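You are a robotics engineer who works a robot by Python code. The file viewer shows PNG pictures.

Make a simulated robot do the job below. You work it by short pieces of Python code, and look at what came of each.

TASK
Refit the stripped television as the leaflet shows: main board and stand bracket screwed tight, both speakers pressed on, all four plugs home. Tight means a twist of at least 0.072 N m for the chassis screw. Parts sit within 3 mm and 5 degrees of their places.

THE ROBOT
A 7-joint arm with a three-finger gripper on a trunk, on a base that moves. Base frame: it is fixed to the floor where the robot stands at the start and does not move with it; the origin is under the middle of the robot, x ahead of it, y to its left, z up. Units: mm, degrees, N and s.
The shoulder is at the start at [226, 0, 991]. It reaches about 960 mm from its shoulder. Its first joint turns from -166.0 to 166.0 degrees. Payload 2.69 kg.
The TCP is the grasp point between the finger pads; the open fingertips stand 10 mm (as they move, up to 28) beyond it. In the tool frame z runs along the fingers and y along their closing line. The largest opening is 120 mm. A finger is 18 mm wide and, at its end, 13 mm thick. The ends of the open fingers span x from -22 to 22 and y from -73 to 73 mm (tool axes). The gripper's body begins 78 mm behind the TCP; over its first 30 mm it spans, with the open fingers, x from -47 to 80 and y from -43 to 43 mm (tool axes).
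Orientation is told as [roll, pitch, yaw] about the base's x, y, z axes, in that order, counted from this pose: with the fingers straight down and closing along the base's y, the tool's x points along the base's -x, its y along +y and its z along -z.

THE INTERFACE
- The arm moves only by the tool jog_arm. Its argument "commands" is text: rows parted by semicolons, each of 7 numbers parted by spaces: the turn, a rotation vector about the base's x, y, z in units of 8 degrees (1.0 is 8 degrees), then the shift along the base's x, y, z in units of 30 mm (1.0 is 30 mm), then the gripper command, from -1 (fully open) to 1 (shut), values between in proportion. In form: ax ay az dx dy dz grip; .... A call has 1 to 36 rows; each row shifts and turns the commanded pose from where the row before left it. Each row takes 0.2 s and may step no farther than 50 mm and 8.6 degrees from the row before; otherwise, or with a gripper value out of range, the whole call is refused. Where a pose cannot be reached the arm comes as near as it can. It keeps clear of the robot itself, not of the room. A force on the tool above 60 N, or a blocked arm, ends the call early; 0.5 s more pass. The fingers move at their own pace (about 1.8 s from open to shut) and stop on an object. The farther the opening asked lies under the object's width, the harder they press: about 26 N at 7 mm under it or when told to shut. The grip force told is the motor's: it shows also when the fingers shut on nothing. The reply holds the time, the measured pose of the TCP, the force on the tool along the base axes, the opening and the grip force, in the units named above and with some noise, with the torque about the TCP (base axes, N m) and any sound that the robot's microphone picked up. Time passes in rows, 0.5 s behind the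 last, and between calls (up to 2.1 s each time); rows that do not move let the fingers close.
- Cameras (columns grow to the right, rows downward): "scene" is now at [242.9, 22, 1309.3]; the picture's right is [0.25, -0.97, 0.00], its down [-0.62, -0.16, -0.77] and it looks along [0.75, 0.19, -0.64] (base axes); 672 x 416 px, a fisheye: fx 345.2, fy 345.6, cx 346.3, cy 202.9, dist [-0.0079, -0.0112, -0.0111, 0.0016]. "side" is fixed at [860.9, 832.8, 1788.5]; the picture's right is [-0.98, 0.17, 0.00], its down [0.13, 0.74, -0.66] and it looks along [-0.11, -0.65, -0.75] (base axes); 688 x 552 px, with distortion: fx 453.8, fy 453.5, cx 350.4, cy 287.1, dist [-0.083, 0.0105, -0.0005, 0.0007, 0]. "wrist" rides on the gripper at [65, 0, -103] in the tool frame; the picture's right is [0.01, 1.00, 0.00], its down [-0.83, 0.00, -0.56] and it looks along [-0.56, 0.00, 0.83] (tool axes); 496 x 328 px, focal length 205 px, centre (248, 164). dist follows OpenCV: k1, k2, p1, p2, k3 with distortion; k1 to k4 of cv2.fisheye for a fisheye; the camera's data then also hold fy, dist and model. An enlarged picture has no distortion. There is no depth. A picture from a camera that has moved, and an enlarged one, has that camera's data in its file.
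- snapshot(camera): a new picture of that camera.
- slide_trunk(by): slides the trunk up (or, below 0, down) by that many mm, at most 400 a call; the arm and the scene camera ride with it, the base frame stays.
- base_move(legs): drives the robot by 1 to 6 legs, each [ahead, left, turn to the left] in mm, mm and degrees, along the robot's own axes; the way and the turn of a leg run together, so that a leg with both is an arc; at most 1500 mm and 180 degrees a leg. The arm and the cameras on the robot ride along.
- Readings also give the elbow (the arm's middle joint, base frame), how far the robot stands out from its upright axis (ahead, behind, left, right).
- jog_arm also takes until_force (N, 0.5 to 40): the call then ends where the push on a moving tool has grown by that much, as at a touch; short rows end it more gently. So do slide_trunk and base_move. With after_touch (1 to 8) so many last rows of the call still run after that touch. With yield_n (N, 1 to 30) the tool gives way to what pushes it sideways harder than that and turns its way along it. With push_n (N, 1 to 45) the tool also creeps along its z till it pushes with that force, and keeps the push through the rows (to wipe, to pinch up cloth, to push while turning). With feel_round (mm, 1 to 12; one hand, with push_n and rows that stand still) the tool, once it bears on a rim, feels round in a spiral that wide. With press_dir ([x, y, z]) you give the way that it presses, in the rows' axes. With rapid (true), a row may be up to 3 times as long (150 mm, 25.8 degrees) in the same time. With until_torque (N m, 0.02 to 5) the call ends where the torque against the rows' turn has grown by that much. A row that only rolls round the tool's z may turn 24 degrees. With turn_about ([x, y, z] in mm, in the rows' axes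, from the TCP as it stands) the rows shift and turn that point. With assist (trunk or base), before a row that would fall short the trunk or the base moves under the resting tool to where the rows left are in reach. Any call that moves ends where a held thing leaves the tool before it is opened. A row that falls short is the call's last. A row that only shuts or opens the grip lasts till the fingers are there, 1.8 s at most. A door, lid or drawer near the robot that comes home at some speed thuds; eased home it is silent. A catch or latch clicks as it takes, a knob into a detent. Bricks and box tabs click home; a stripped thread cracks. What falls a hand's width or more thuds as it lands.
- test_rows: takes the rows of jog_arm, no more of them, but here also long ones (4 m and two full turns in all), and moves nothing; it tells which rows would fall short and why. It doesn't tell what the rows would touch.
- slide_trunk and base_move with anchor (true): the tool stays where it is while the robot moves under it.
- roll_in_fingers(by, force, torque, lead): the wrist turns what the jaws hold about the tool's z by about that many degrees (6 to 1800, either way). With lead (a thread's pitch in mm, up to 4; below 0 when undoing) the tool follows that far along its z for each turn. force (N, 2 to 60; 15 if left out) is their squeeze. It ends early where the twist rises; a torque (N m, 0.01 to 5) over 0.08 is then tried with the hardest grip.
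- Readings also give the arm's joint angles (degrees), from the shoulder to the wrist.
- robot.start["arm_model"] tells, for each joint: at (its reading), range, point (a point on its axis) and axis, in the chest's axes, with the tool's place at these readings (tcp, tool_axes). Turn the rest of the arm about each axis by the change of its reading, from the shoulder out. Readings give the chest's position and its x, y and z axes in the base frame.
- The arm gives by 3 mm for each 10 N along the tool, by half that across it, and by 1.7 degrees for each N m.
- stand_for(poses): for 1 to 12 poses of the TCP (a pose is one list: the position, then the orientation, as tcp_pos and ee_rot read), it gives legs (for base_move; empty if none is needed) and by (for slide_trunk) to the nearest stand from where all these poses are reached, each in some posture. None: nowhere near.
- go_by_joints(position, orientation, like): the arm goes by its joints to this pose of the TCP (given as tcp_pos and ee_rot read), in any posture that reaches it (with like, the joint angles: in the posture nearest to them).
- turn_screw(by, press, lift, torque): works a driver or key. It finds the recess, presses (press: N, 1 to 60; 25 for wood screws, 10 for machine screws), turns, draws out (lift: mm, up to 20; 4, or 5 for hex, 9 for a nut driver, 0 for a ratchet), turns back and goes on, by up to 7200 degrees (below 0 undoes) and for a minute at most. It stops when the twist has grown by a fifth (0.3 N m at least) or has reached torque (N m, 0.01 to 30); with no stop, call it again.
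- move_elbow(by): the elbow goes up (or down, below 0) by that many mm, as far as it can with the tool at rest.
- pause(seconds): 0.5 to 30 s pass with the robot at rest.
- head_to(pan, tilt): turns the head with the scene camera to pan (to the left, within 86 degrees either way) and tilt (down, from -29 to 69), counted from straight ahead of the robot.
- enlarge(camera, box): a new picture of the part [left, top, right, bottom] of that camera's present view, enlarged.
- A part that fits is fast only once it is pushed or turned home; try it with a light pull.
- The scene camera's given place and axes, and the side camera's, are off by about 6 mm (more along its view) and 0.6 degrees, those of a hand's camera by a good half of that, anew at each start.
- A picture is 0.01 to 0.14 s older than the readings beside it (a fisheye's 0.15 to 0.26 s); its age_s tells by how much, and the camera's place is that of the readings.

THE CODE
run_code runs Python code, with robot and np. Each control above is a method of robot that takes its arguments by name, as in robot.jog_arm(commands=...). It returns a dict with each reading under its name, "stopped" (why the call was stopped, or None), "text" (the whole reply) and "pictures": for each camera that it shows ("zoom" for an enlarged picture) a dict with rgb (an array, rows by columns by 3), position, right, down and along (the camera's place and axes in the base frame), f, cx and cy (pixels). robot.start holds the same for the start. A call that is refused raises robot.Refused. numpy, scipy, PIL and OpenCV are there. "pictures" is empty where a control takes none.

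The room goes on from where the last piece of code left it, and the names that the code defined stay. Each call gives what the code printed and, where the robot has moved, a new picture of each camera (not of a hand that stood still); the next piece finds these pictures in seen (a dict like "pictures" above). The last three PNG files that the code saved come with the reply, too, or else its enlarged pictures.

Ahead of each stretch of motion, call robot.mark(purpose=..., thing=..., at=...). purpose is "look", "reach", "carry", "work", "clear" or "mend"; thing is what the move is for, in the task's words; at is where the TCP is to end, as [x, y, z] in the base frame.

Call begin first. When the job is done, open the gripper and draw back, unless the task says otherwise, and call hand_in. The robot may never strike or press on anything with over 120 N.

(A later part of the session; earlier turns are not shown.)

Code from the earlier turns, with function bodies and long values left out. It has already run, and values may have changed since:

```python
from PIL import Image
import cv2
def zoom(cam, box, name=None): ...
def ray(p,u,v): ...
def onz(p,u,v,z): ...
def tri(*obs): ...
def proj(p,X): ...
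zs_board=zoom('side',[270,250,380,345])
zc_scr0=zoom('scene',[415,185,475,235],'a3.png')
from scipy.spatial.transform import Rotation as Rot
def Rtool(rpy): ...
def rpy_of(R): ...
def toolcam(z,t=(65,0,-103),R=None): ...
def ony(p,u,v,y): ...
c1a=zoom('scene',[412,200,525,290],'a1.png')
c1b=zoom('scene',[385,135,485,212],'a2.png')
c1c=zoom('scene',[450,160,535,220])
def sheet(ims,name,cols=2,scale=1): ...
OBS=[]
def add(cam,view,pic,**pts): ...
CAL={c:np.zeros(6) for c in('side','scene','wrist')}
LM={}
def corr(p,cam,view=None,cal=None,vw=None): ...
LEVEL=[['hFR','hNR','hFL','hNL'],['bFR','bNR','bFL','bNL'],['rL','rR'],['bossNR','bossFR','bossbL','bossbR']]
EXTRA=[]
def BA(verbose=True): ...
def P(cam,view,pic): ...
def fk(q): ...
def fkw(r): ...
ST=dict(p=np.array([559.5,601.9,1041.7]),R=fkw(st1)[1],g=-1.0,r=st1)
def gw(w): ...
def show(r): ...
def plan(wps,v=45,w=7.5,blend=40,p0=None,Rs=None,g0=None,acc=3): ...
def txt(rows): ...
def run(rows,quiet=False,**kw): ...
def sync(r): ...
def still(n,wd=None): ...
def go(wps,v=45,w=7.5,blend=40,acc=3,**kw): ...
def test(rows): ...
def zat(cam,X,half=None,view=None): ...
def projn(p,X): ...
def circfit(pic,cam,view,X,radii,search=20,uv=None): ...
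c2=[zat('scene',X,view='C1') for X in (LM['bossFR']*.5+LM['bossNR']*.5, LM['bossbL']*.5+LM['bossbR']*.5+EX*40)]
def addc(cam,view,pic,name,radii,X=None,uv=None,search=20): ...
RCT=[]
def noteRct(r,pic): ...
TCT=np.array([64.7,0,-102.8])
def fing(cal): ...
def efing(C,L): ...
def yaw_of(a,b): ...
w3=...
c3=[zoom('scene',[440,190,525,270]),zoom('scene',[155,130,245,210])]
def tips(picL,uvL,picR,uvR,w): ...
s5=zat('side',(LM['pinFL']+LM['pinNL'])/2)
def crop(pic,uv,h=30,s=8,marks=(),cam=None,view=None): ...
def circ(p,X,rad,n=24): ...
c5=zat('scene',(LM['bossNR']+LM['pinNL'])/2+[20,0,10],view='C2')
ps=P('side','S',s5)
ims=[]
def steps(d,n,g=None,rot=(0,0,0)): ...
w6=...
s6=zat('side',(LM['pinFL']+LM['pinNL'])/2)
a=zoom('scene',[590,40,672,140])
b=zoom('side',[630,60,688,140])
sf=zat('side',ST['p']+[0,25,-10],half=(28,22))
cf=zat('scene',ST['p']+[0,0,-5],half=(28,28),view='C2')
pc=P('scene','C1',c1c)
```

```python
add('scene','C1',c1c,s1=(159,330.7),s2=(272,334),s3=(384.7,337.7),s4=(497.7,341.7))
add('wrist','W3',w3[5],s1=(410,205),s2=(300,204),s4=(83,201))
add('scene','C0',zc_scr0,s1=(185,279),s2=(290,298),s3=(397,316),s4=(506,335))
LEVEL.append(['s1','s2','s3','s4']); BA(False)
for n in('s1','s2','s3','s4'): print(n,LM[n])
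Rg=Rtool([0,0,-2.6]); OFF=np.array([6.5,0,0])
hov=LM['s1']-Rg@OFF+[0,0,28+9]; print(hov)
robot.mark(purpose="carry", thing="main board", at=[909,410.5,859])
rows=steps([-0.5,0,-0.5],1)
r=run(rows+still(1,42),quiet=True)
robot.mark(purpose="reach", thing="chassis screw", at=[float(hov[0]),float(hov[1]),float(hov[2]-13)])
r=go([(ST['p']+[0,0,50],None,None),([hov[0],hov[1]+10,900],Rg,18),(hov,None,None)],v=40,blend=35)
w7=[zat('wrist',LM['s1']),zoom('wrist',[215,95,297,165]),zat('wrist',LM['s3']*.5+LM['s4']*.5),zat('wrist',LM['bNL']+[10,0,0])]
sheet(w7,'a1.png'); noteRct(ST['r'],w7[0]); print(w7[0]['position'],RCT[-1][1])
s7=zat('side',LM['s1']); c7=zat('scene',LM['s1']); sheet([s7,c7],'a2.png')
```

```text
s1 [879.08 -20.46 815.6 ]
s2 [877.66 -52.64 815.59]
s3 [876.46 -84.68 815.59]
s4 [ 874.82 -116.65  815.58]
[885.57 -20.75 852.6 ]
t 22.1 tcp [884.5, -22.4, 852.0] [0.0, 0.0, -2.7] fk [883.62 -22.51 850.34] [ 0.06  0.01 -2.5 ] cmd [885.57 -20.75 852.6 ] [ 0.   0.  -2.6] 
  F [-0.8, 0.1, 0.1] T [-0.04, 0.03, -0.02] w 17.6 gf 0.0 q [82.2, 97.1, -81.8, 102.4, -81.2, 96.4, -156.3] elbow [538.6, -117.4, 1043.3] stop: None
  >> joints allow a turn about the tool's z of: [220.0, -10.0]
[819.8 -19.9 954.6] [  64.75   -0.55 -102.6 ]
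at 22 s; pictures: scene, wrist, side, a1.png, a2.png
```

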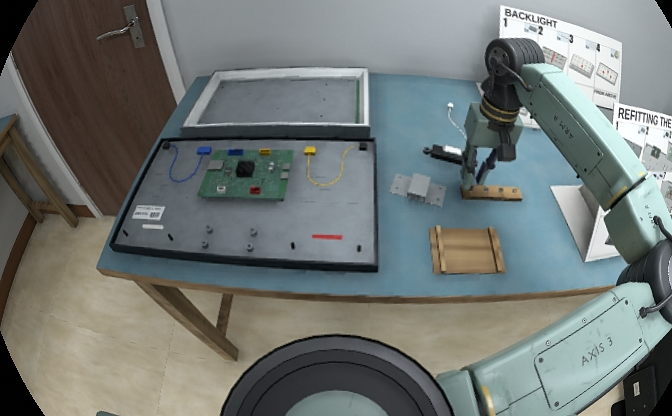

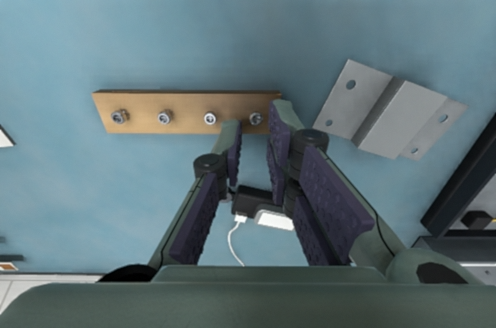

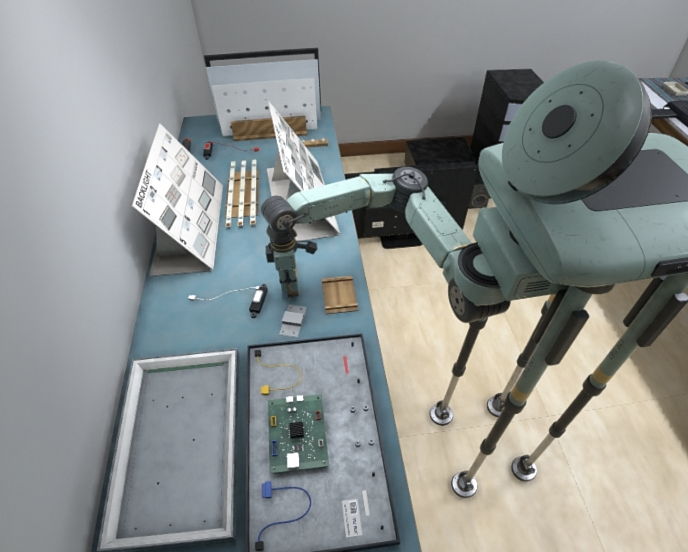

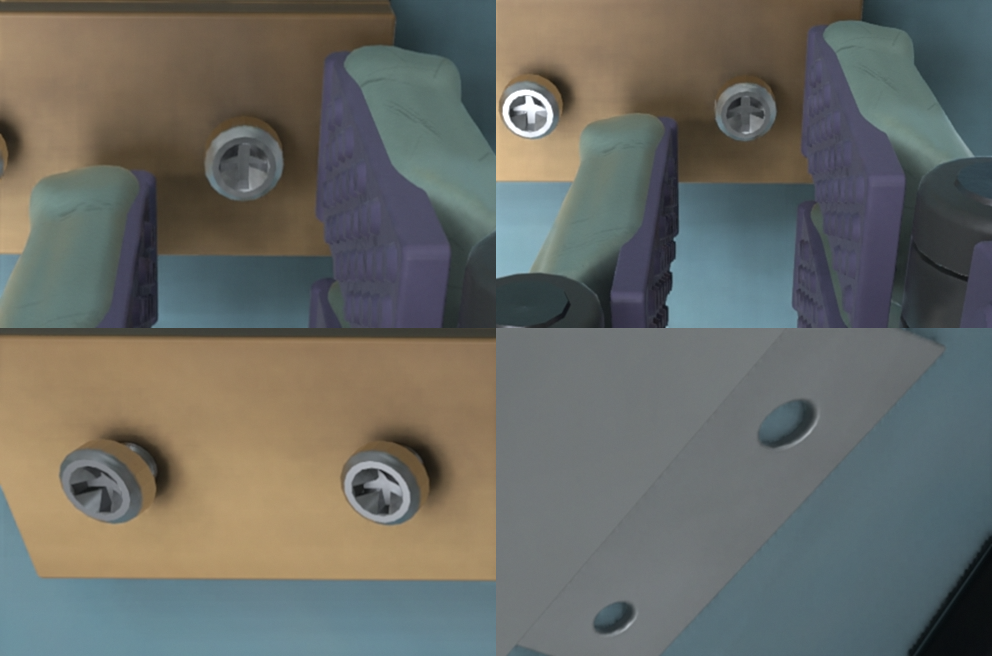

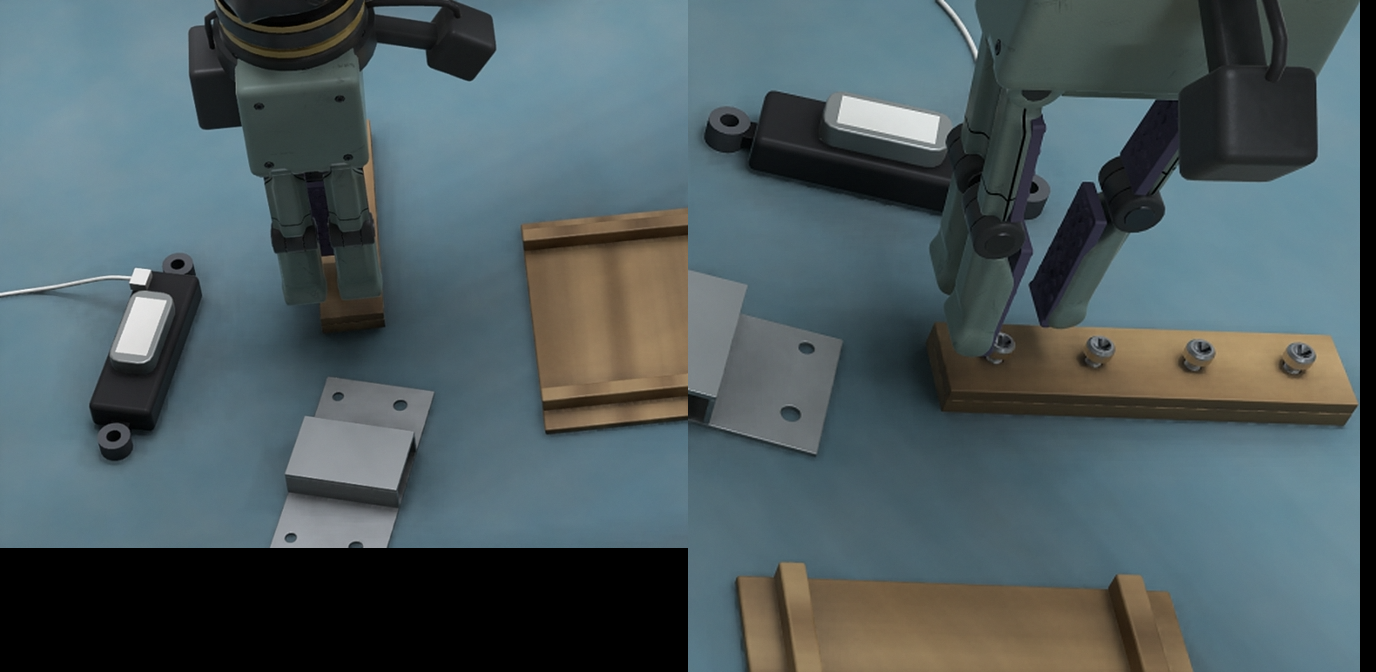

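```python
for rad in (2.8,3,3.2,3.4,3.6,4,4.2,4.3,4.4,4.5,4.6,4.7): print(rad,circfit(w7[0],'wrist','W7',LM['s1'],rad,search=6,uv=(245,165)),circfit(w7[2],'wrist','W7',LM['s3'],rad,search=6,uv=(381,161)))
add('wrist','W7',w7[0],s1=(245,166.5)); add('wrist','W7',w7[1],s2=(35,110.5)); add('wrist','W7',w7[2],s4=(96,162),s3=(381,161)); add('wrist','W7',w7[3],bNL=(292.5,95.5),bFL=(118.5,290))
add('scene','C7',c7,s2=(1101-688,348.5),s3=(1200.5-688,351.5),s4=(1300.5-688,354.5),bFR=(806.5-688,348),bNR=(791-688,413.5),rL=(730.5-688,120.5))
BA()
Rct=Rot.from_matrix([x[0] for x in RCT]).mean().as_matrix(); print(np.round(Rct,4).tolist(),np.mean([x[1] for x in RCT],0))
print(fing(CAL['wrist']))
def w2t(pic,view,X):
    """world point -> tool frame, through the wrist camera's corrected pose"""
    pw=corr(pic,'wrist',view); pt=corr(toolcam(pic,TCT),'wrist')
    c=(np.array(X)-pw['position'])@np.c_[pw['right'],pw['down'],pw['along']]
    return pt['position']+np.c_[pt['right'],pt['down'],pt['along']]@c
print('screw in tool',w2t(w7[0],'W7',LM['s1']))
pt=corr(toolcam(w7[1],TCT),'wrist')
for uv in [(182,120),(182,240),(314,30),(307,152),(304,204),(297,305)]: print(onz(pt,*uv,27))
X=tri((P('wrist','W7',w7[1]),182,120),(P('scene','C7',c7),356,326)); print(X,w2t(w7[0],'W7',X[0]))
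sheet([crop(c7,(330,310),h=60,s=6),crop(w7[1],(245,170),h=120,s=3)],'a1.png')
```

```text
2.8 (array([243.47, 168.69]), np.float64(3.221143621677583)) (array([377.37, 164.01]), np.float64(6.469977931854165))
3 (array([244.47, 167.69]), np.float64(3.547505940233693)) (array([377.5 , 164.38]), np.float64(6.172099442872686))
3.2 (array([239.84, 166.69]), np.float64(3.243126207438385)) (array([382.  , 165.26]), np.float64(5.463022902242632))
3.4 (array([241.34, 165.69]), np.float64(3.2340808821775653)) (array([381.75, 164.88]), np.float64(5.158108716972141))
3.6 (array([238.34, 170.19]), np.float64(3.366045939049256)) (array([377.62, 164.13]), np.float64(5.925368292733861))
4 (array([239.84, 160.19]), np.float64(3.3889163306843297)) (array([375.12, 161.88]), np.float64(4.120998409929374))
4.2 (array([240.09, 164.94]), np.float64(3.48222307939368)) (array([382.87, 163.13]), np.float64(3.6648991259835424))
4.3 (array([241.09, 163.82]), np.float64(3.5789003385535745)) (array([382.62, 161.76]), np.float64(3.8029257487320933))
4.4 (array([243.84, 164.32]), np.float64(4.211067655860802)) (array([382.37, 160.63]), np.float64(3.8442575772901626))
4.5 (array([243.97, 164.32]), np.float64(4.891463866439387)) (array([380.37, 161.26]), np.float64(3.862253508127048))
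4.6 (array([244.09, 164.07]), np.float64(4.7925334136949465)) (array([380.62, 160.76]), np.float64(3.7426322367801896))
4.7 (array([244.22, 163.94]), np.float64(3.9013552993946314)) (array([381.  , 160.13]), np.float64(3.1740071509183703))
rms px 0.5680432682998091
side [-7.26  1.28 -1.03 -0.28  0.29  0.01] +- [2.54 2.79 1.89 0.12 0.12 0.09]
scene [ 3.8  -2.72 -0.23  0.33  0.54  0.14] +- [1.09 1.37 1.26 0.1  0.09 0.07]
wrist [-3.92  2.53  5.3  -0.02 -0.39 -0.06] +- [0.32 0.8  1.12 0.1  0.06 0.07]
C0 [ 0.09 -0.18  0.15  0.05 -0.01 -0.06]
C1 [ 0.17 -0.01 -0.31  0.03 -0.05  0.03]
C2 [-0.03 -0.   -0.07 -0.01  0.04 -0.04]
C7 [-0.19  0.17  0.26 -0.06  0.02  0.06]
S [ 0.  0. -0.  0.  0. -0.]
W1 [ 0.36  0.2   0.18  0.01 -0.03  0.02]
W2 [-0.61 -0.39  0.07  0.01  0.04 -0.06]
W3 [-0.2   0.06  0.37 -0.05  0.    0.02]
W7 [ 0.35  0.13 -0.69  0.03 -0.    0.02]
bFL [918.95 113.64 799.67] [0.54 0.47 1.4 ]
bFR [890.67  36.47 799.69] [0.56 0.47 1.4 ]
bNL [890.64 124.02 799.71] [0.52 0.46 1.39]
bNR [862.47  46.8  799.68] [0.53 0.46 1.4 ]
bossFR [958.74 331.87 824.78] [0.69 0.53 1.43]
bossNR [852.98 336.94 824.87] [0.56 0.48 1.43]
bossbL [751.05 459.12 824.74] [0.56 0.48 1.43]
bossbR [747.13 377.39 824.75] [0.52 0.47 1.43]
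hFL [806.38  85.86 811.52] [0.53 0.49 1.39]
hFR [799.17 -66.31 811.53] [0.59 0.55 1.39]
hNL [700.64  90.93 811.54] [0.45 0.46 1.39]
hNR [693.37 -61.18 811.52] [0.5  0.53 1.39]
pinFL [965.89 484.01 824.76] [0.82 0.6  1.43]
pinNL [859.93 489.08 824.83] [0.66 0.54 1.43]
pinbL [780.76 457.67 824.73] [0.58 0.5  1.43]
pinbR [777.02 376.01 824.74] [0.53 0.47 1.43]
rL [993.95  47.21 806.19] [0.67 0.54 1.44]
rR [959.21 -53.11 806.21] [0.69 0.59 1.45]
s1 [878.34 -20.64 816.55] [0.55 0.47 1.41]
s2 [876.41 -52.42 816.61] [0.57 0.49 1.41]
s3 [875.01 -84.37 816.6 ] [0.58 0.52 1.41]
s4 [ 873.68 -116.7   816.59] [0.6  0.56 1.41]
[[0.0045, -0.8314, -0.5557], [1.0, 0.0031, 0.0036], [-0.0013, -0.5557, 0.8314]] [  64.34   -0.11 -102.17]
(array([ -0.33, -60.  ,   9.77]), array([ 0.2 , 60.  ,  9.24]))
screw in tool [ 6.77  1.42 34.67]
[ 8.89 -8.42 27.  ]
[-10.13  -8.7   27.  ]
[21.47  9.2  27.  ]
[ 4.17  9.27 27.  ]
[-4.04  9.3  27.  ]
[-21.65   9.19  27.  ]
(array([874.2 , -29.78, 829.14]), [0.52, 0.52]) [10.47 -7.87 22.04]
at 22 s; pictures: a1.png
```

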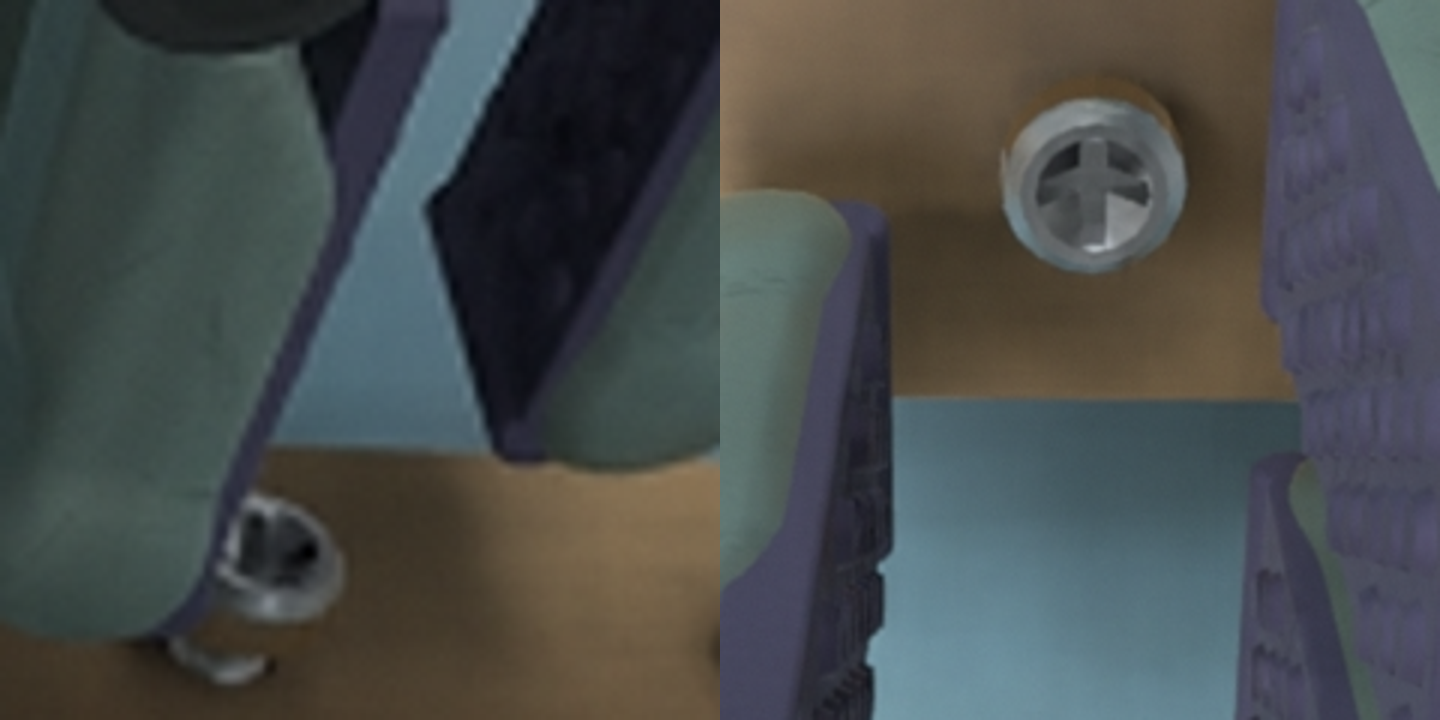

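```python
TCT=np.array([64.4,-0.1,-102.2])
def efing2(C,L):
    pt=corr(toolcam(w7[1],TCT),'wrist',cal=C['wrist'])
    l=onz(pt,182,120,26); rr=np.mean([onz(pt,*uv,26) for uv in [(314,30),(307,152),(304,204),(297,305)]],0)
    return np.array([(l[1]+rr[1])/2/0.08])
EXTRA[:]=[efing,efing2]; BA(False); print(CAL,fing(CAL['wrist']))
print('screw in tool',w2t(w7[0],'W7',LM['s1']),LM['s1'])
for a,b in [((182,120),(353.3,326.3)),((182,232),(340.7,285))]:
    X=tri((P('wrist','W7',w7[1]),*a),(P('scene','C7',c7),*b)); print(X,w2t(w7[0],'W7',X[0]))
# block top and screw profile
pw=P('wrist','W7',w7[2]); pc=P('scene','C7',c7)
print('block far right corner',tri((pw,38,249),(pc,1329-688,336)))
ims=[]
for n in('s2','s4'):
    X=LM[n]; ims.append(crop(pc,projn(pc,X)[0]+[0,6],h=26,s=12,marks=[circ(pc,X,3.4),circ(pc,X-[0,0,1.2],4.5),circ(pc,X-[0,0,5],4.5),circ(pc,X-[0,0,9],2.5)]))
sheet(ims,'a1.png')
```

```text
{'side': array([-6.99,  0.9 , -1.  , -0.28,  0.3 ,  0.  ]), 'scene': array([ 4.05, -2.57, -0.66,  0.33,  0.54,  0.14]), 'wrist': array([-4.17,  2.35,  4.88, -0.02, -0.39, -0.06])} (array([  0.12, -60.  ,   9.44]), array([-0.03, 60.  , 10.18]))
screw in tool [ 6.86  1.07 35.01] [877.94 -20.86 816.8 ]
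(array([874.48, -29.89, 828.21]), [0.78, 0.78]) [ 9.89 -8.08 23.57]
(array([892.56, -30.86, 827.29]), [1.17, 1.17]) [-8.22 -8.22 24.52]
block far right corner (array([ 886.45, -133.19,  810.5 ]), [0.01, 0.01])
at 22 s; pictures: a1.png
```

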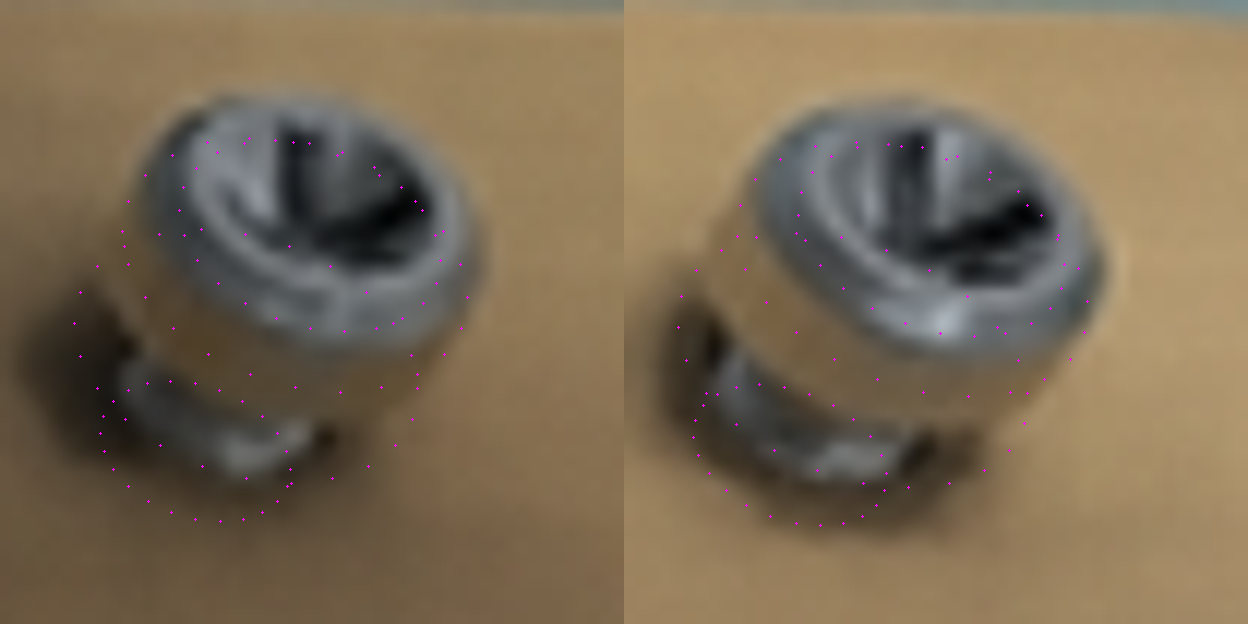

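```python
pc=P('scene','C7',c7); fix={}
for n,q in (('s2',(322,203)),('s4',(945-624,222))):
    o=np.round(projn(pc,LM[n])[0]+[0,6])-26; fix[n]=o+np.array(q)/12
print(fix)
OBS[:]=[o for o in OBS if not(o[0]=='scene' and o[3] in('s1','s2','s3','s4'))]
add('scene','C7',c7,**fix); BA(False); print(CAL)
for n in('s1','s2','s3','s4','bossNR','bossFR'): print(n,LM[n])
for a,b in [((182,120),(353.3,326.3)),((182,232),(340.7,285))]:
    X=tri((P('wrist','W7',w7[1]),*a),(P('scene','C7',c7),*b)); print(X,w2t(w7[0],'W7',X[0]))
st=w2t(w7[0],'W7',LM['s1']); print('screw in tool',st)
d=ST['R']@(st-np.array([6.5,0,21.0])); print(d)
assert -15<d[2]<-10
robot.mark(purpose="reach", thing="chassis screw", at=[float(x) for x in ST['p']+d])
r=run(steps([d[0],d[1],-3],1)+steps([0,0,d[2]+3],3),until_force=4)
if not r['stopped']: r=run(still(1,1))
w8=[zoom('wrist',[215,100,297,154])]
c8=zat('scene',LM['s1'],half=(25,25)); sheet([crop(w8[0],(248,164),h=160,s=2),c8],'a1.png')
```

```text
{'s2': array([413.83, 344.92]), 's4': array([614.75, 352.5 ])}
{'side': array([-6.93,  1.27, -1.1 , -0.25,  0.29, -0.02]), 'scene': array([ 4.16, -2.39, -0.63,  0.35,  0.53,  0.14]), 'wrist': array([-4.16,  2.46,  4.82,  0.01, -0.39, -0.06])}
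s1 [877.96 -20.83 816.89]
s2 [876.05 -52.54 816.94]
s3 [874.55 -84.48 816.9 ]
s4 [ 873.23 -116.94  816.88]
bossNR [852.56 336.68 825.12]
bossFR [958.31 331.64 825.03]
(array([874.79, -29.94, 827.34]), [0.69, 0.69]) [ 9.57 -8.18 24.44]
(array([892.95, -30.93, 826.42]), [1.03, 1.03]) [-8.62 -8.34 25.4 ]
screw in tool [ 6.83  1.04 34.92]
[ -0.28   1.05 -13.92]
t 23.4 tcp [883.7, -19.8, 838.1] [0.0, -0.1, -2.7] fk [883.44 -21.11 837.8 ] [ 0.04 -0.06 -2.66] cmd [885.29 -19.7  838.68] [ 0.   0.  -2.6] 
  F [0.2, 0.5, 2.8] T [-0.01, 0.01, 0.01] w 17.6 gf 0.1 q [82.3, 96.2, -82.9, 103.1, -82.3, 95.4, -155.8] elbow [537.8, -118.6, 1033.8] stop: None
  >> joints allow a turn about the tool's z of: [250.0, -10.0]
t 24.4 tcp [884.5, -20.8, 837.8] [-0.1, -0.1, -2.7] fk [884.   -20.95 837.57] [ 0.08 -0.14 -2.66] cmd [885.29 -19.7  838.68] [ 0.   0.  -2.6] 
  F [0.9, -0.6, 1.7] T [-0.01, 0.0, -0.03] w 9.5 gf 26.0 q [82.3, 96.2, -82.9, 103.1, -82.3, 95.3, -155.8] elbow [537.8, -118.6, 1033.8] stop: None
  >> mean force: [0.22, -0.22, 1.84]
  >> joints allow a turn about the tool's z of: [250.0, -10.0]
at 24 s; pictures: scene, wrist, side, a1.png
```

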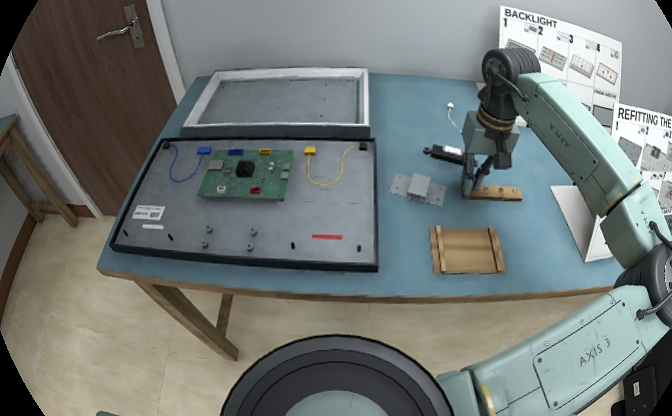

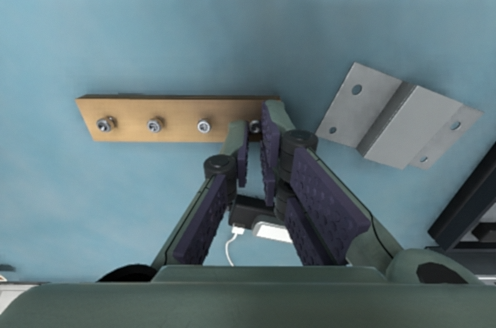

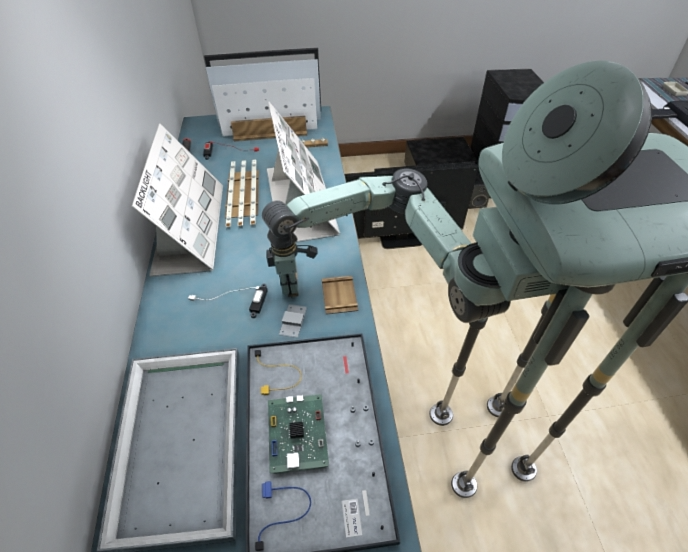

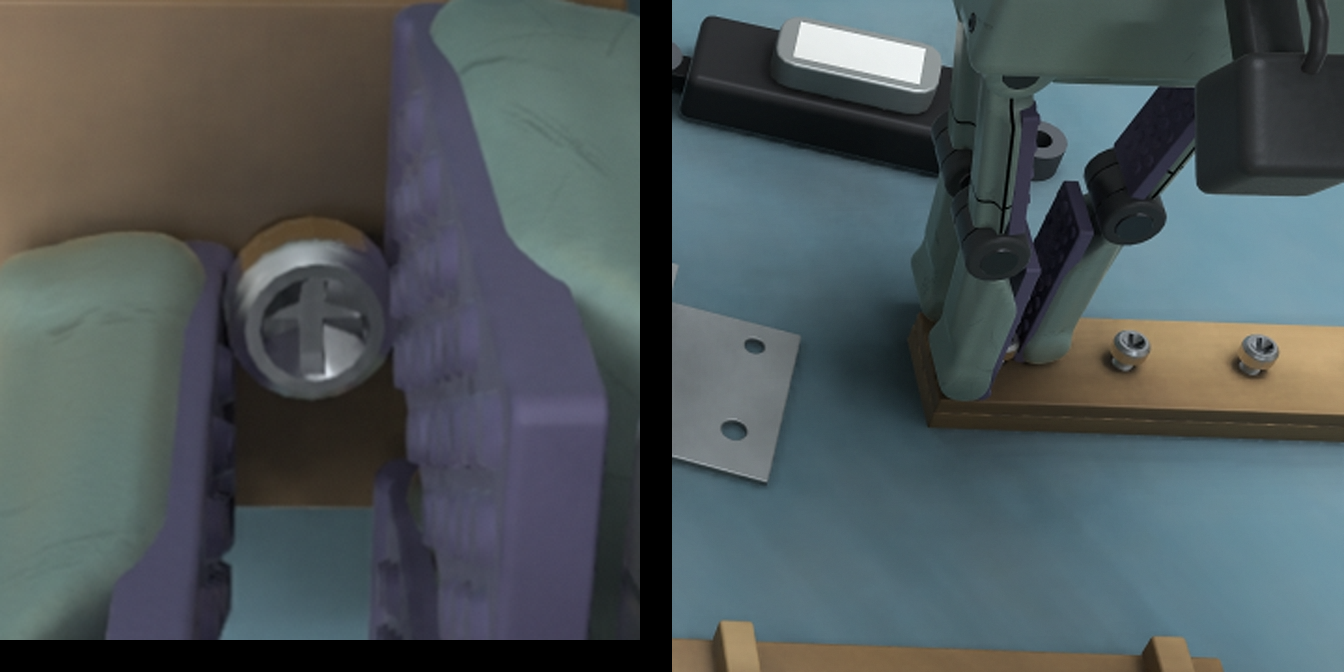

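```python
pc=P('scene','C1',c1a); ps=P('side','S',zs_board)
bc=np.mean([LM[n] for n in('hFL','hFR','hNL','hNR')],0); yb=np.radians((yaw_of(LM['hFR'],LM['hFL'])+yaw_of(LM['hNR'],LM['hNL']))/2)
Rb=Rot.from_euler('z',yb).as_matrix()
COMP={}
for n,cs,ss in [('yellow',[(341,182),(407,183),(412,207),(346,205)],[(310,211),(307,179),(328,178),(331,210)]),
 ('red',[(421,448),(484,450),(490,479),(426,477)],[(512,186),(509,160),(530,158),(533,185)]),
 ('blue',[(141,175),(238,176),(242,200),(144,198)],[(323,318),(319,267),(341,266),(345,316)]),
 ('white',[(209,440),(257,441),(261,470),(213,469)],[(529,285),(526,264),(548,262),(551,283)]),
 ('port1',[(528,282),(567,282),(579,318),(538,317)],[(373,129),(371,111),(399,108),(401,127)]),
 ('port2',[(547,346),(588,347),(602,386),(560,385)],[(420,125),(418,106),(446,104),(448,123)])]:
    X=np.array([Rb.T@(tri((pc,*a),(ps,*b))[0]-bc) for a,b in zip(cs,ss)]); COMP[n]=X; print(n,X.mean(0),X.min(0),X.max(0))
pc=P('scene','C1',c1b)
kc=np.mean([LM[n] for n in('bFL','bFR','bNL','bNR')],0); yk=np.radians((yaw_of(LM['bFR'],LM['bFL'])+yaw_of(LM['bNR'],LM['bNL']))/2); Rk=Rot.from_euler('z',yk).as_matrix()
HUMP=np.array([Rk.T@(tri((pc,*a),(ps,*b))[0]-kc) for a,b in zip([(187,348),(293,374),(259,495),(148,466)],[(97,408),(115,351),(222,366),(206,424)])]); print('hump',HUMP,kc,np.degrees(yk),[Rk.T@(LM[n]-kc) for n in('bFL','bFR','bNL','bNR')])
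def foot(yaw,off,w):
    pts=[]
    for x0,x1,y0,y1 in [(-9,9,-w/2-13,-w/2),(4,22,w/2,w/2+13),(-22,-4,w/2,w/2+13)]:
        for x in np.linspace(x0,x1,10):
            for y in np.linspace(y0,y1,6): pts.append([x-off,y,0])
    return (Rtool([0,0,yaw])@np.array(pts).T).T[:,:2]
def clear(hole,yaw,off,w,boxes):
    f=foot(yaw,off,w)+hole; out=[]
    for X in boxes:
        lo,hi=X.min(0)[:2],X.max(0)[:2]; d=np.maximum(lo-f,f-hi)
        out.append((np.linalg.norm(np.maximum(d,0),axis=1)+np.minimum(d.max(1),0)).min())
    return min(out)
for yaw in range(60,-300,-15):
    print(yaw,np.array([clear(np.array(h),yaw,6.5,w,list(COMP.values())) for h in([-53,-76],[53,-76]) for w in(9.5,16)]),np.array([clear(np.array(h),yaw,6.5,w,[HUMP]) for h in([-15,41],[-15,-41]) for w in(9.5,14)]))
```

```text
yellow [ 50.16 -27.89   9.48] [ 44.9  -39.18   9.13] [ 55.32 -16.66   9.77]
red [-50.54 -28.99  11.14] [-56.04 -38.73  10.36] [-45.12 -19.3   12.23]
blue [49.45 35.05 10.34] [43.99 18.78  9.54] [54.87 51.31 10.86]
white [-50.12  36.56  10.49] [-55.42  29.04   9.75] [-44.84  43.96  11.15]
port1 [ 11.96 -77.29   6.98] [  4.69 -83.79   6.09] [ 19.12 -70.54   7.86]
port2 [-12.17 -77.57   6.47] [-19.5  -83.82   5.96] [ -4.87 -71.32   6.99]
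hump [[ 22.56  16.51  13.41]
 [ 22.93 -16.88  13.8 ]
 [-29.18 -16.64  14.51]
 [-29.6   16.89  14.14]] [890.31  80.03 800.04] -20.11640177309654 [array([15.07, 41.09, -0.01]), array([ 15.01, -41.09,  -0.  ]), array([-15.07,  41.11,   0.03]), array([-15.01, -41.1 ,  -0.01])]
60 [3.71 2.27 3.26 1.64] [ 13.06  11.95  -9.44 -10.56]
45 [4.57 2.27 6.69 3.49] [  9.79   8.2   -8.58 -10.17]
30 [10.63  7.4  11.78  9.73] [ 7.49  5.54 -5.5  -7.45]
15 [10.24 12.98 15.85 13.98] [ 6.32  4.15 -0.4  -2.57]
0 [ 5.    6.   18.38 15.82] [6.36 4.11 6.37 4.12]
-15 [ 2.72  2.64 15.83 12.61] [2.96 0.78 2.96 0.79]
-30 [-0.06 -0.74 13.7  10.88] [ 0.99 -0.96  1.   -0.95]
-45 [ 0.79 -1.51 13.31 11.12] [ 0.6  -0.99  0.61 -0.98]
-60 [ 7.41  4.21 15.46 14.45] [1.81 0.69 1.82 0.7 ]
-75 [12.58  9.33 16.09 12.95] [-2.19 -1.6   4.55  3.97]
-90 [15.75 12.5  16.13 12.88] [-4.39 -4.39  8.62  8.62]
-105 [13.4  10.15 12.98  9.74] [-8.01 -8.59 10.38 10.96]
-120 [10.37  7.56 10.76  7.94] [ -9.44 -10.57  13.07  12.04]
-135 [ 9.99  7.69 10.37  8.07] [-7.18 -8.77  9.8   8.21]
-150 [11.2   9.92 11.78 11.13] [-2.51 -4.46  7.5   5.55]
-165 [14.87 14.84  8.65 11.15] [1.77 0.01 6.33 4.15]
-180 [18.   16.27  5.38  5.38] [6.36 4.11 6.37 4.12]
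-195 [17.49 14.24  2.43  2.26] [2.96 0.78 2.96 0.79]
-210 [14.23 11.33  0.32 -1.3 ] [ 0.99 -0.96  1.   -0.95]
-225 [13.76 11.46  2.44 -0.16] [ 0.6  -0.99  0.61 -0.98]
-240 [14.97 13.59  8.9   5.67] [1.81 0.69 1.82 0.7 ]
-255 [14.14 12.56 11.21 10.32] [ 4.55  4.03 -2.18 -0.47]
-270 [ 8.93 10.07  8.32  8.32] [ 8.61  8.61 -4.38 -4.38]
-285 [6.71 6.74 4.98 5.08] [10.37 10.95 -7.33 -7.24]
at 24 s; pictures: none, as the robot has not moved
```

```python
Rh=Rtool([0,0,45]); hov=LM['bossFR']-Rh@OFF; hov[2]=868
wp=[(ST['p']+[0,0,30],None,None),(ST['p']+[5,25,55],None,None),([hov[0],hov[1],895],Rh,None),(hov,None,None)]
rows=steps([0,0,8],2)+plan(wp,v=36,blend=25,p0=ST['p']+[0,0,8])
test(rows+[np.r_[0,0,-30,0,0,0,ST['g']]])
robot.mark(purpose="carry", thing="chassis screw", at=[float(hov[0]),float(hov[1]),857])
r=run(rows)
w9=[zoom('wrist',[215,92,297,146]),zoom('wrist',[215,100,297,154])]; noteRct(ST['r'],w9[0])
c9=zat('scene',LM['bossFR']+[0,0,10],half=(25,25)); s9=zat('side',LM['bossFR']+[0,0,10],half=(28,22)); sheet([crop(w9[0],(248,164),h=160,s=2),c9,s9],'a1.png')
```

```text
17 every row is in reach
t 28.0 tcp [962.4, 336.8, 867.2] [0.2, 0.1, 45.2] fk [962.45 334.7  865.56] [ 0.21  0.2  45.11] cmd [962.91 336.23 868.  ] [ 0.  0. 45.] 
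  F [-0.2, -0.4, -0.3] T [0.01, -0.01, 0.02] w 9.5 gf 26.2 q [37.6, 99.9, -82.7, 96.8, -79.0, 96.1, -164.7] elbow [759.3, 43.2, 1059.9] stop: None
  >> joints allow a turn about the tool's z of: [340.0, 0.0]
at 28 s; pictures: scene, wrist, side, a1.png
```

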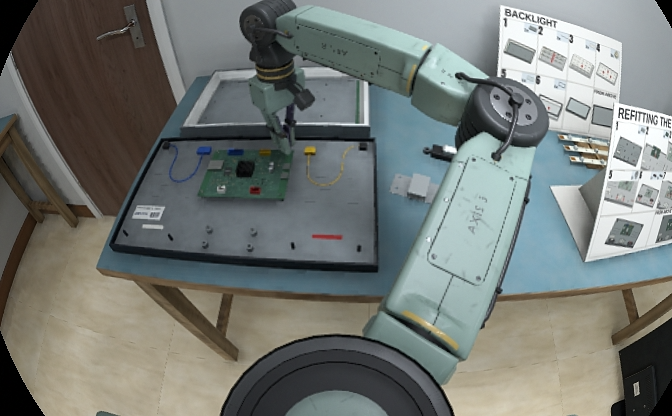

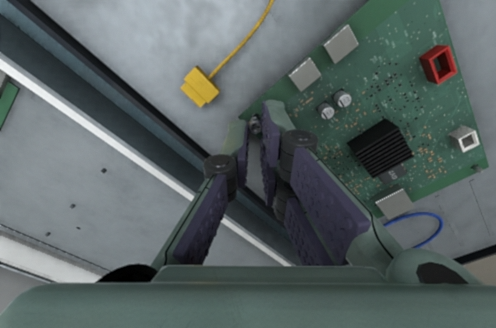

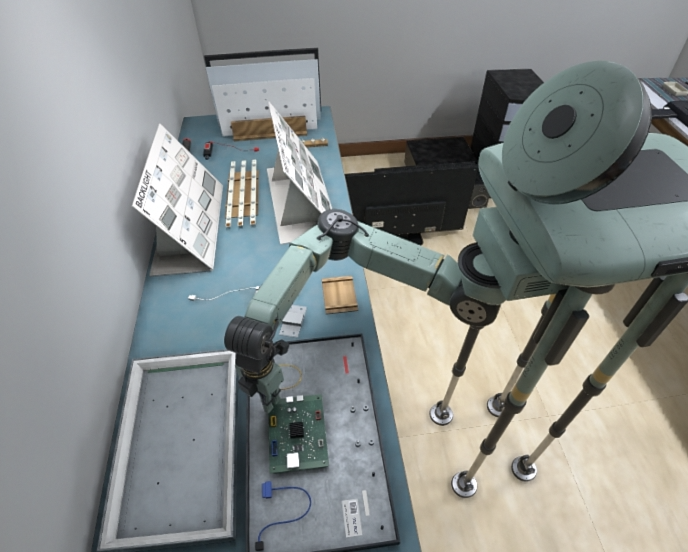

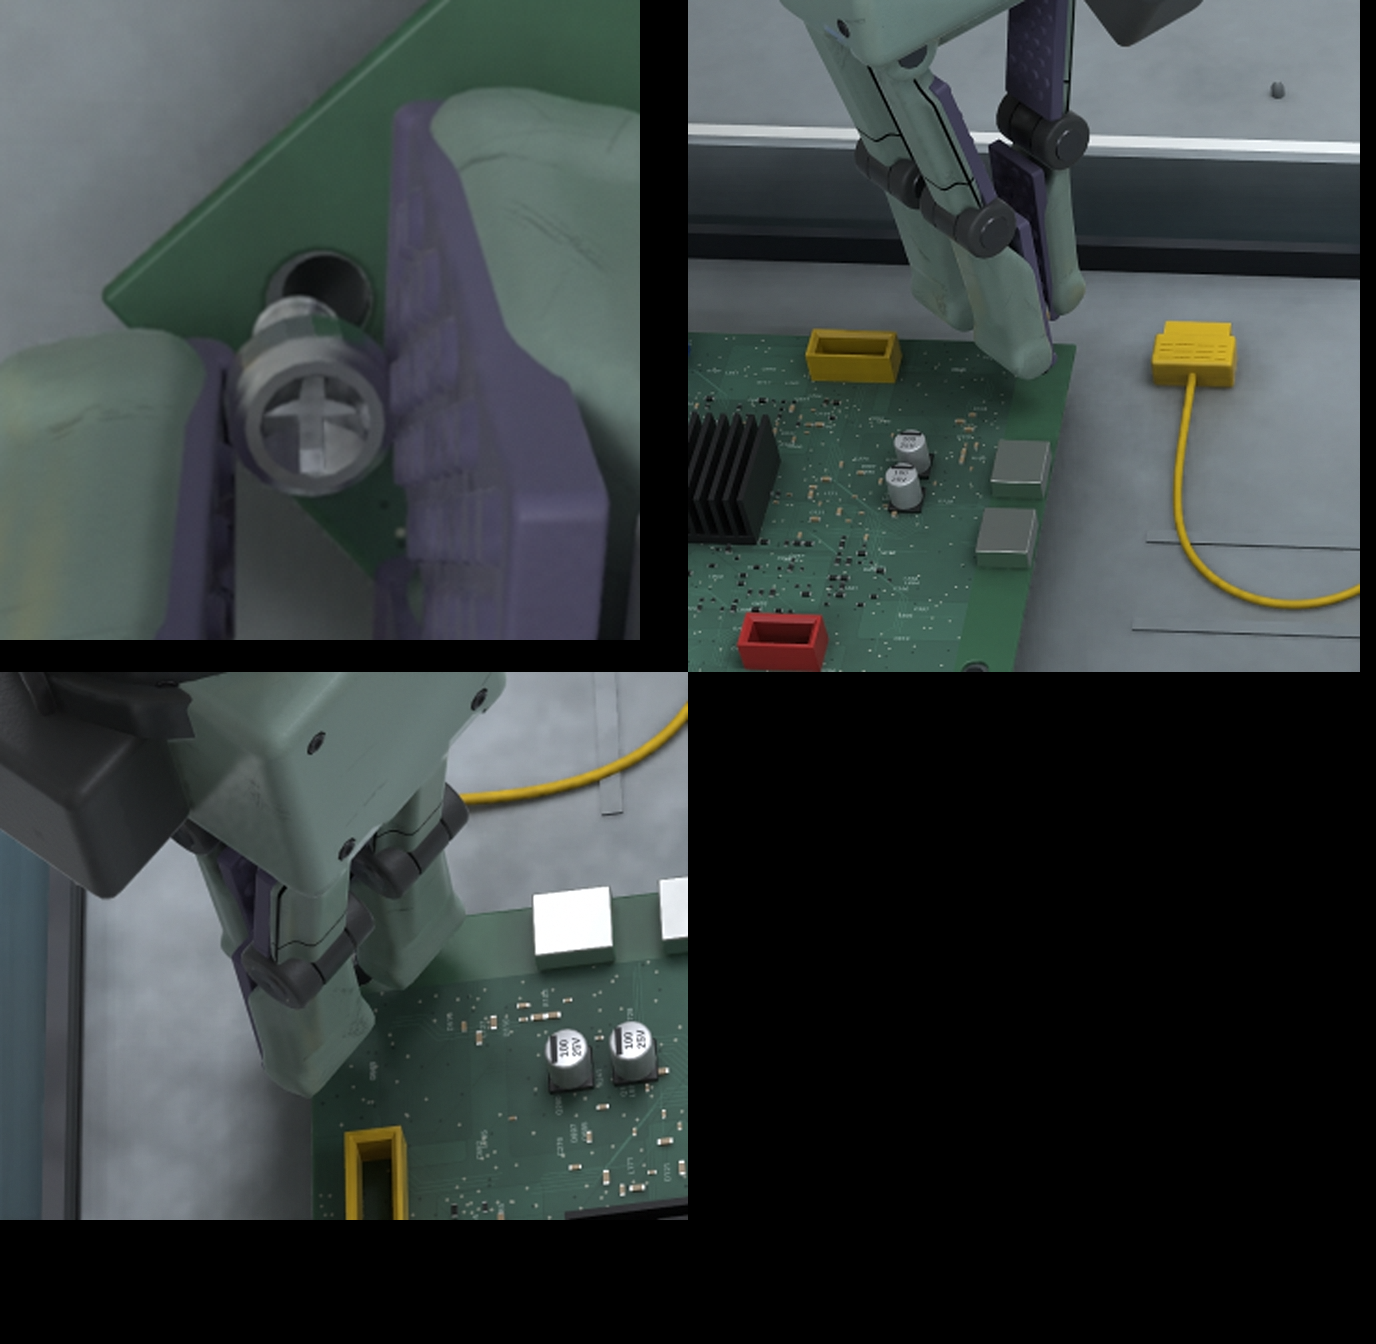

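```python
w9b=zat('wrist',LM['bossNR'])
pt=corr(toolcam(w9[0],TCT),'wrist')
print('hole by LM',w2t(w9[0],'W9',LM['bossFR']), 'cam',w9[0]['position'],RCT[-1][1])
zb=w2t(w9[0],'W9',LM['bossFR'])[2]
H=onz(pt,88+322.5/2,4+298.5/2,zb); H2=onz(pt,88+320/2,4+303/2,zb-1.6); hd=onz(pt,88+311/2,4+427/2,20.8); print(H,H2,hd)
for z in (28,29,30,31,32,33): print(z,onz(pt,88+296/2,4+296/2,z))
marks=[circ(pt,H,2.45),circ(pt,H2,3.3),circ(pt,hd,3.5),circ(pt,hd+[0,0,1],4.5),circ(pt,hd+[0,0,4],4.5),circ(pt,hd+[0,0,11],2.4)]
sheet([crop(w9[0],(245,190),h=70,s=5,marks=marks),crop(w9[0],(245,190),h=70,s=5),w9b],'a1.png')
```

```text
hole by LM [ 6.44  1.26 42.38] cam [918.7 289.6 969.7] [  64.46   -1.89 -102.39]
[ 5.55  1.07 42.38] [ 5.88  0.87 40.78] [ 6.76 -0.17 20.8 ]
28 [11.17 -0.89 28.  ]
29 [10.79 -0.86 29.  ]
30 [10.41 -0.84 30.  ]
31 [10.03 -0.81 31.  ]
32 [ 9.65 -0.78 32.  ]
33 [ 9.27 -0.76 33.  ]
at 28 s; pictures: a1.png
```

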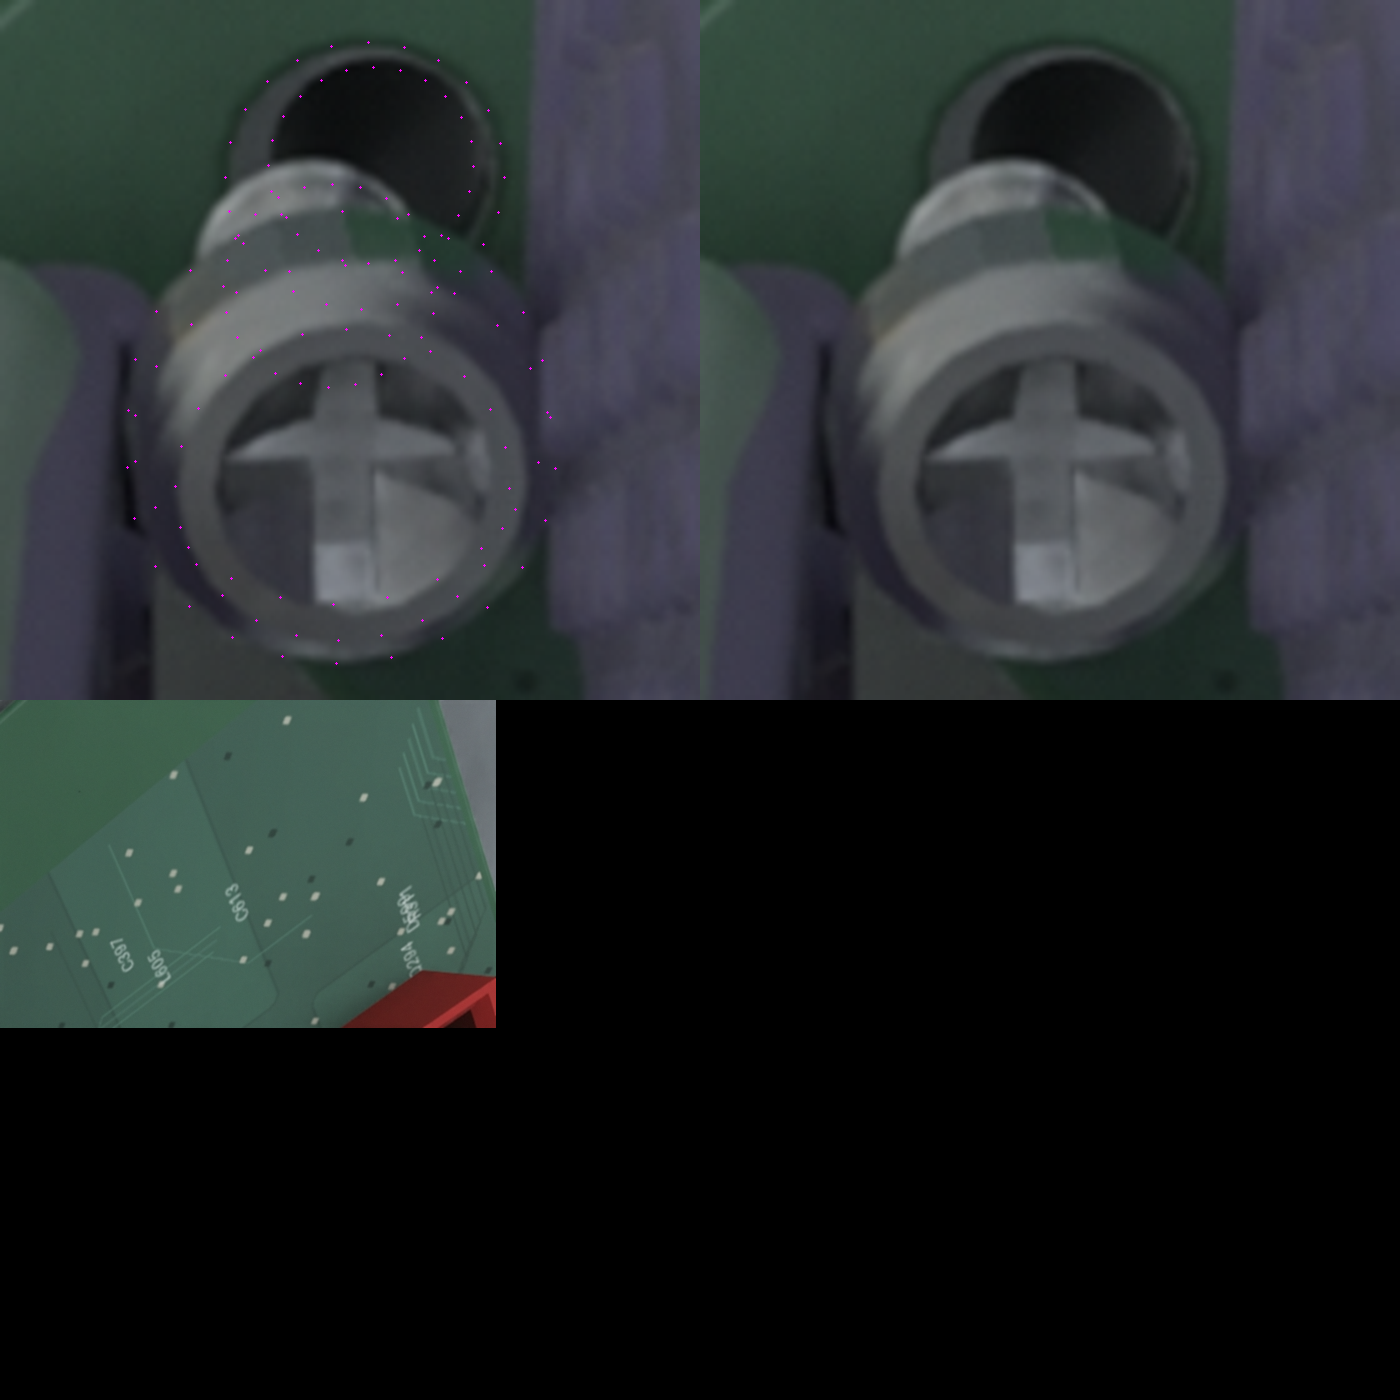

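```python
tip=np.array([7.0,-0.6,32.0]); Ht=np.array([5.7,1.1,42.2])
Hw=ST['p']+ST['R']@Ht   # hole in commanded coordinates
a=np.array([0.015,-0.048,1]); a/=np.linalg.norm(a); aw=ST['R']@a; ax=np.cross(aw,[0,0,-1.]); Rn=Rot.from_rotvec(ax/np.linalg.norm(ax)*np.arcsin(np.linalg.norm(ax))).as_matrix()@ST['R']
pn=Hw+[0,0,4]-Rn@tip; print(Hw,pn,rpy_of(Rn))
rows=plan([(pn,Rn,None)],v=4,w=2,acc=1)+steps([0,0,-7],7)
r=run(rows,until_force=3)
w10=[zoom('wrist',[215,92,297,146])]; noteRct(ST['r'],w10[0])
c10=zat('scene',LM['bossFR']+[0,0,5],half=(25,25)); sheet([crop(w10[0],(248,164),h=160,s=2),crop(c10,(336,336),h=110,s=3)],'a1.png')
```

```text
[958.1  332.98 825.8 ] [963.37 336.93 861.89] [ 2.75 -0.86 44.98]
t 30.3 tcp [962.7, 337.0, 856.3] [2.9, -0.8, 45.1] fk [962.08 336.19 855.48] [ 2.91 -0.77 45.14] cmd [963.37 336.93 854.89] [ 2.75 -0.86 44.98] 
  F [0.2, -0.6, 1.5] T [0.0, 0.01, 0.0] w 9.5 gf 26.0 q [38.3, 98.0, -82.6, 96.6, -78.5, 94.9, -165.6] elbow [759.3, 34.2, 1048.7] stop: stopped in row 9: the force on the tool changed by as much as was asked; the commanded pose now lies on the row's line, as far along as the tool got
  >> joints allow a turn about the tool's z of: [340.0, 0.0]
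  >> stopped in row 9: the force on the tool changed by as much as was asked; the commanded pose now lies on the row's line, as far along as the tool got
at 30 s; pictures: scene, wrist, side, a1.png
```

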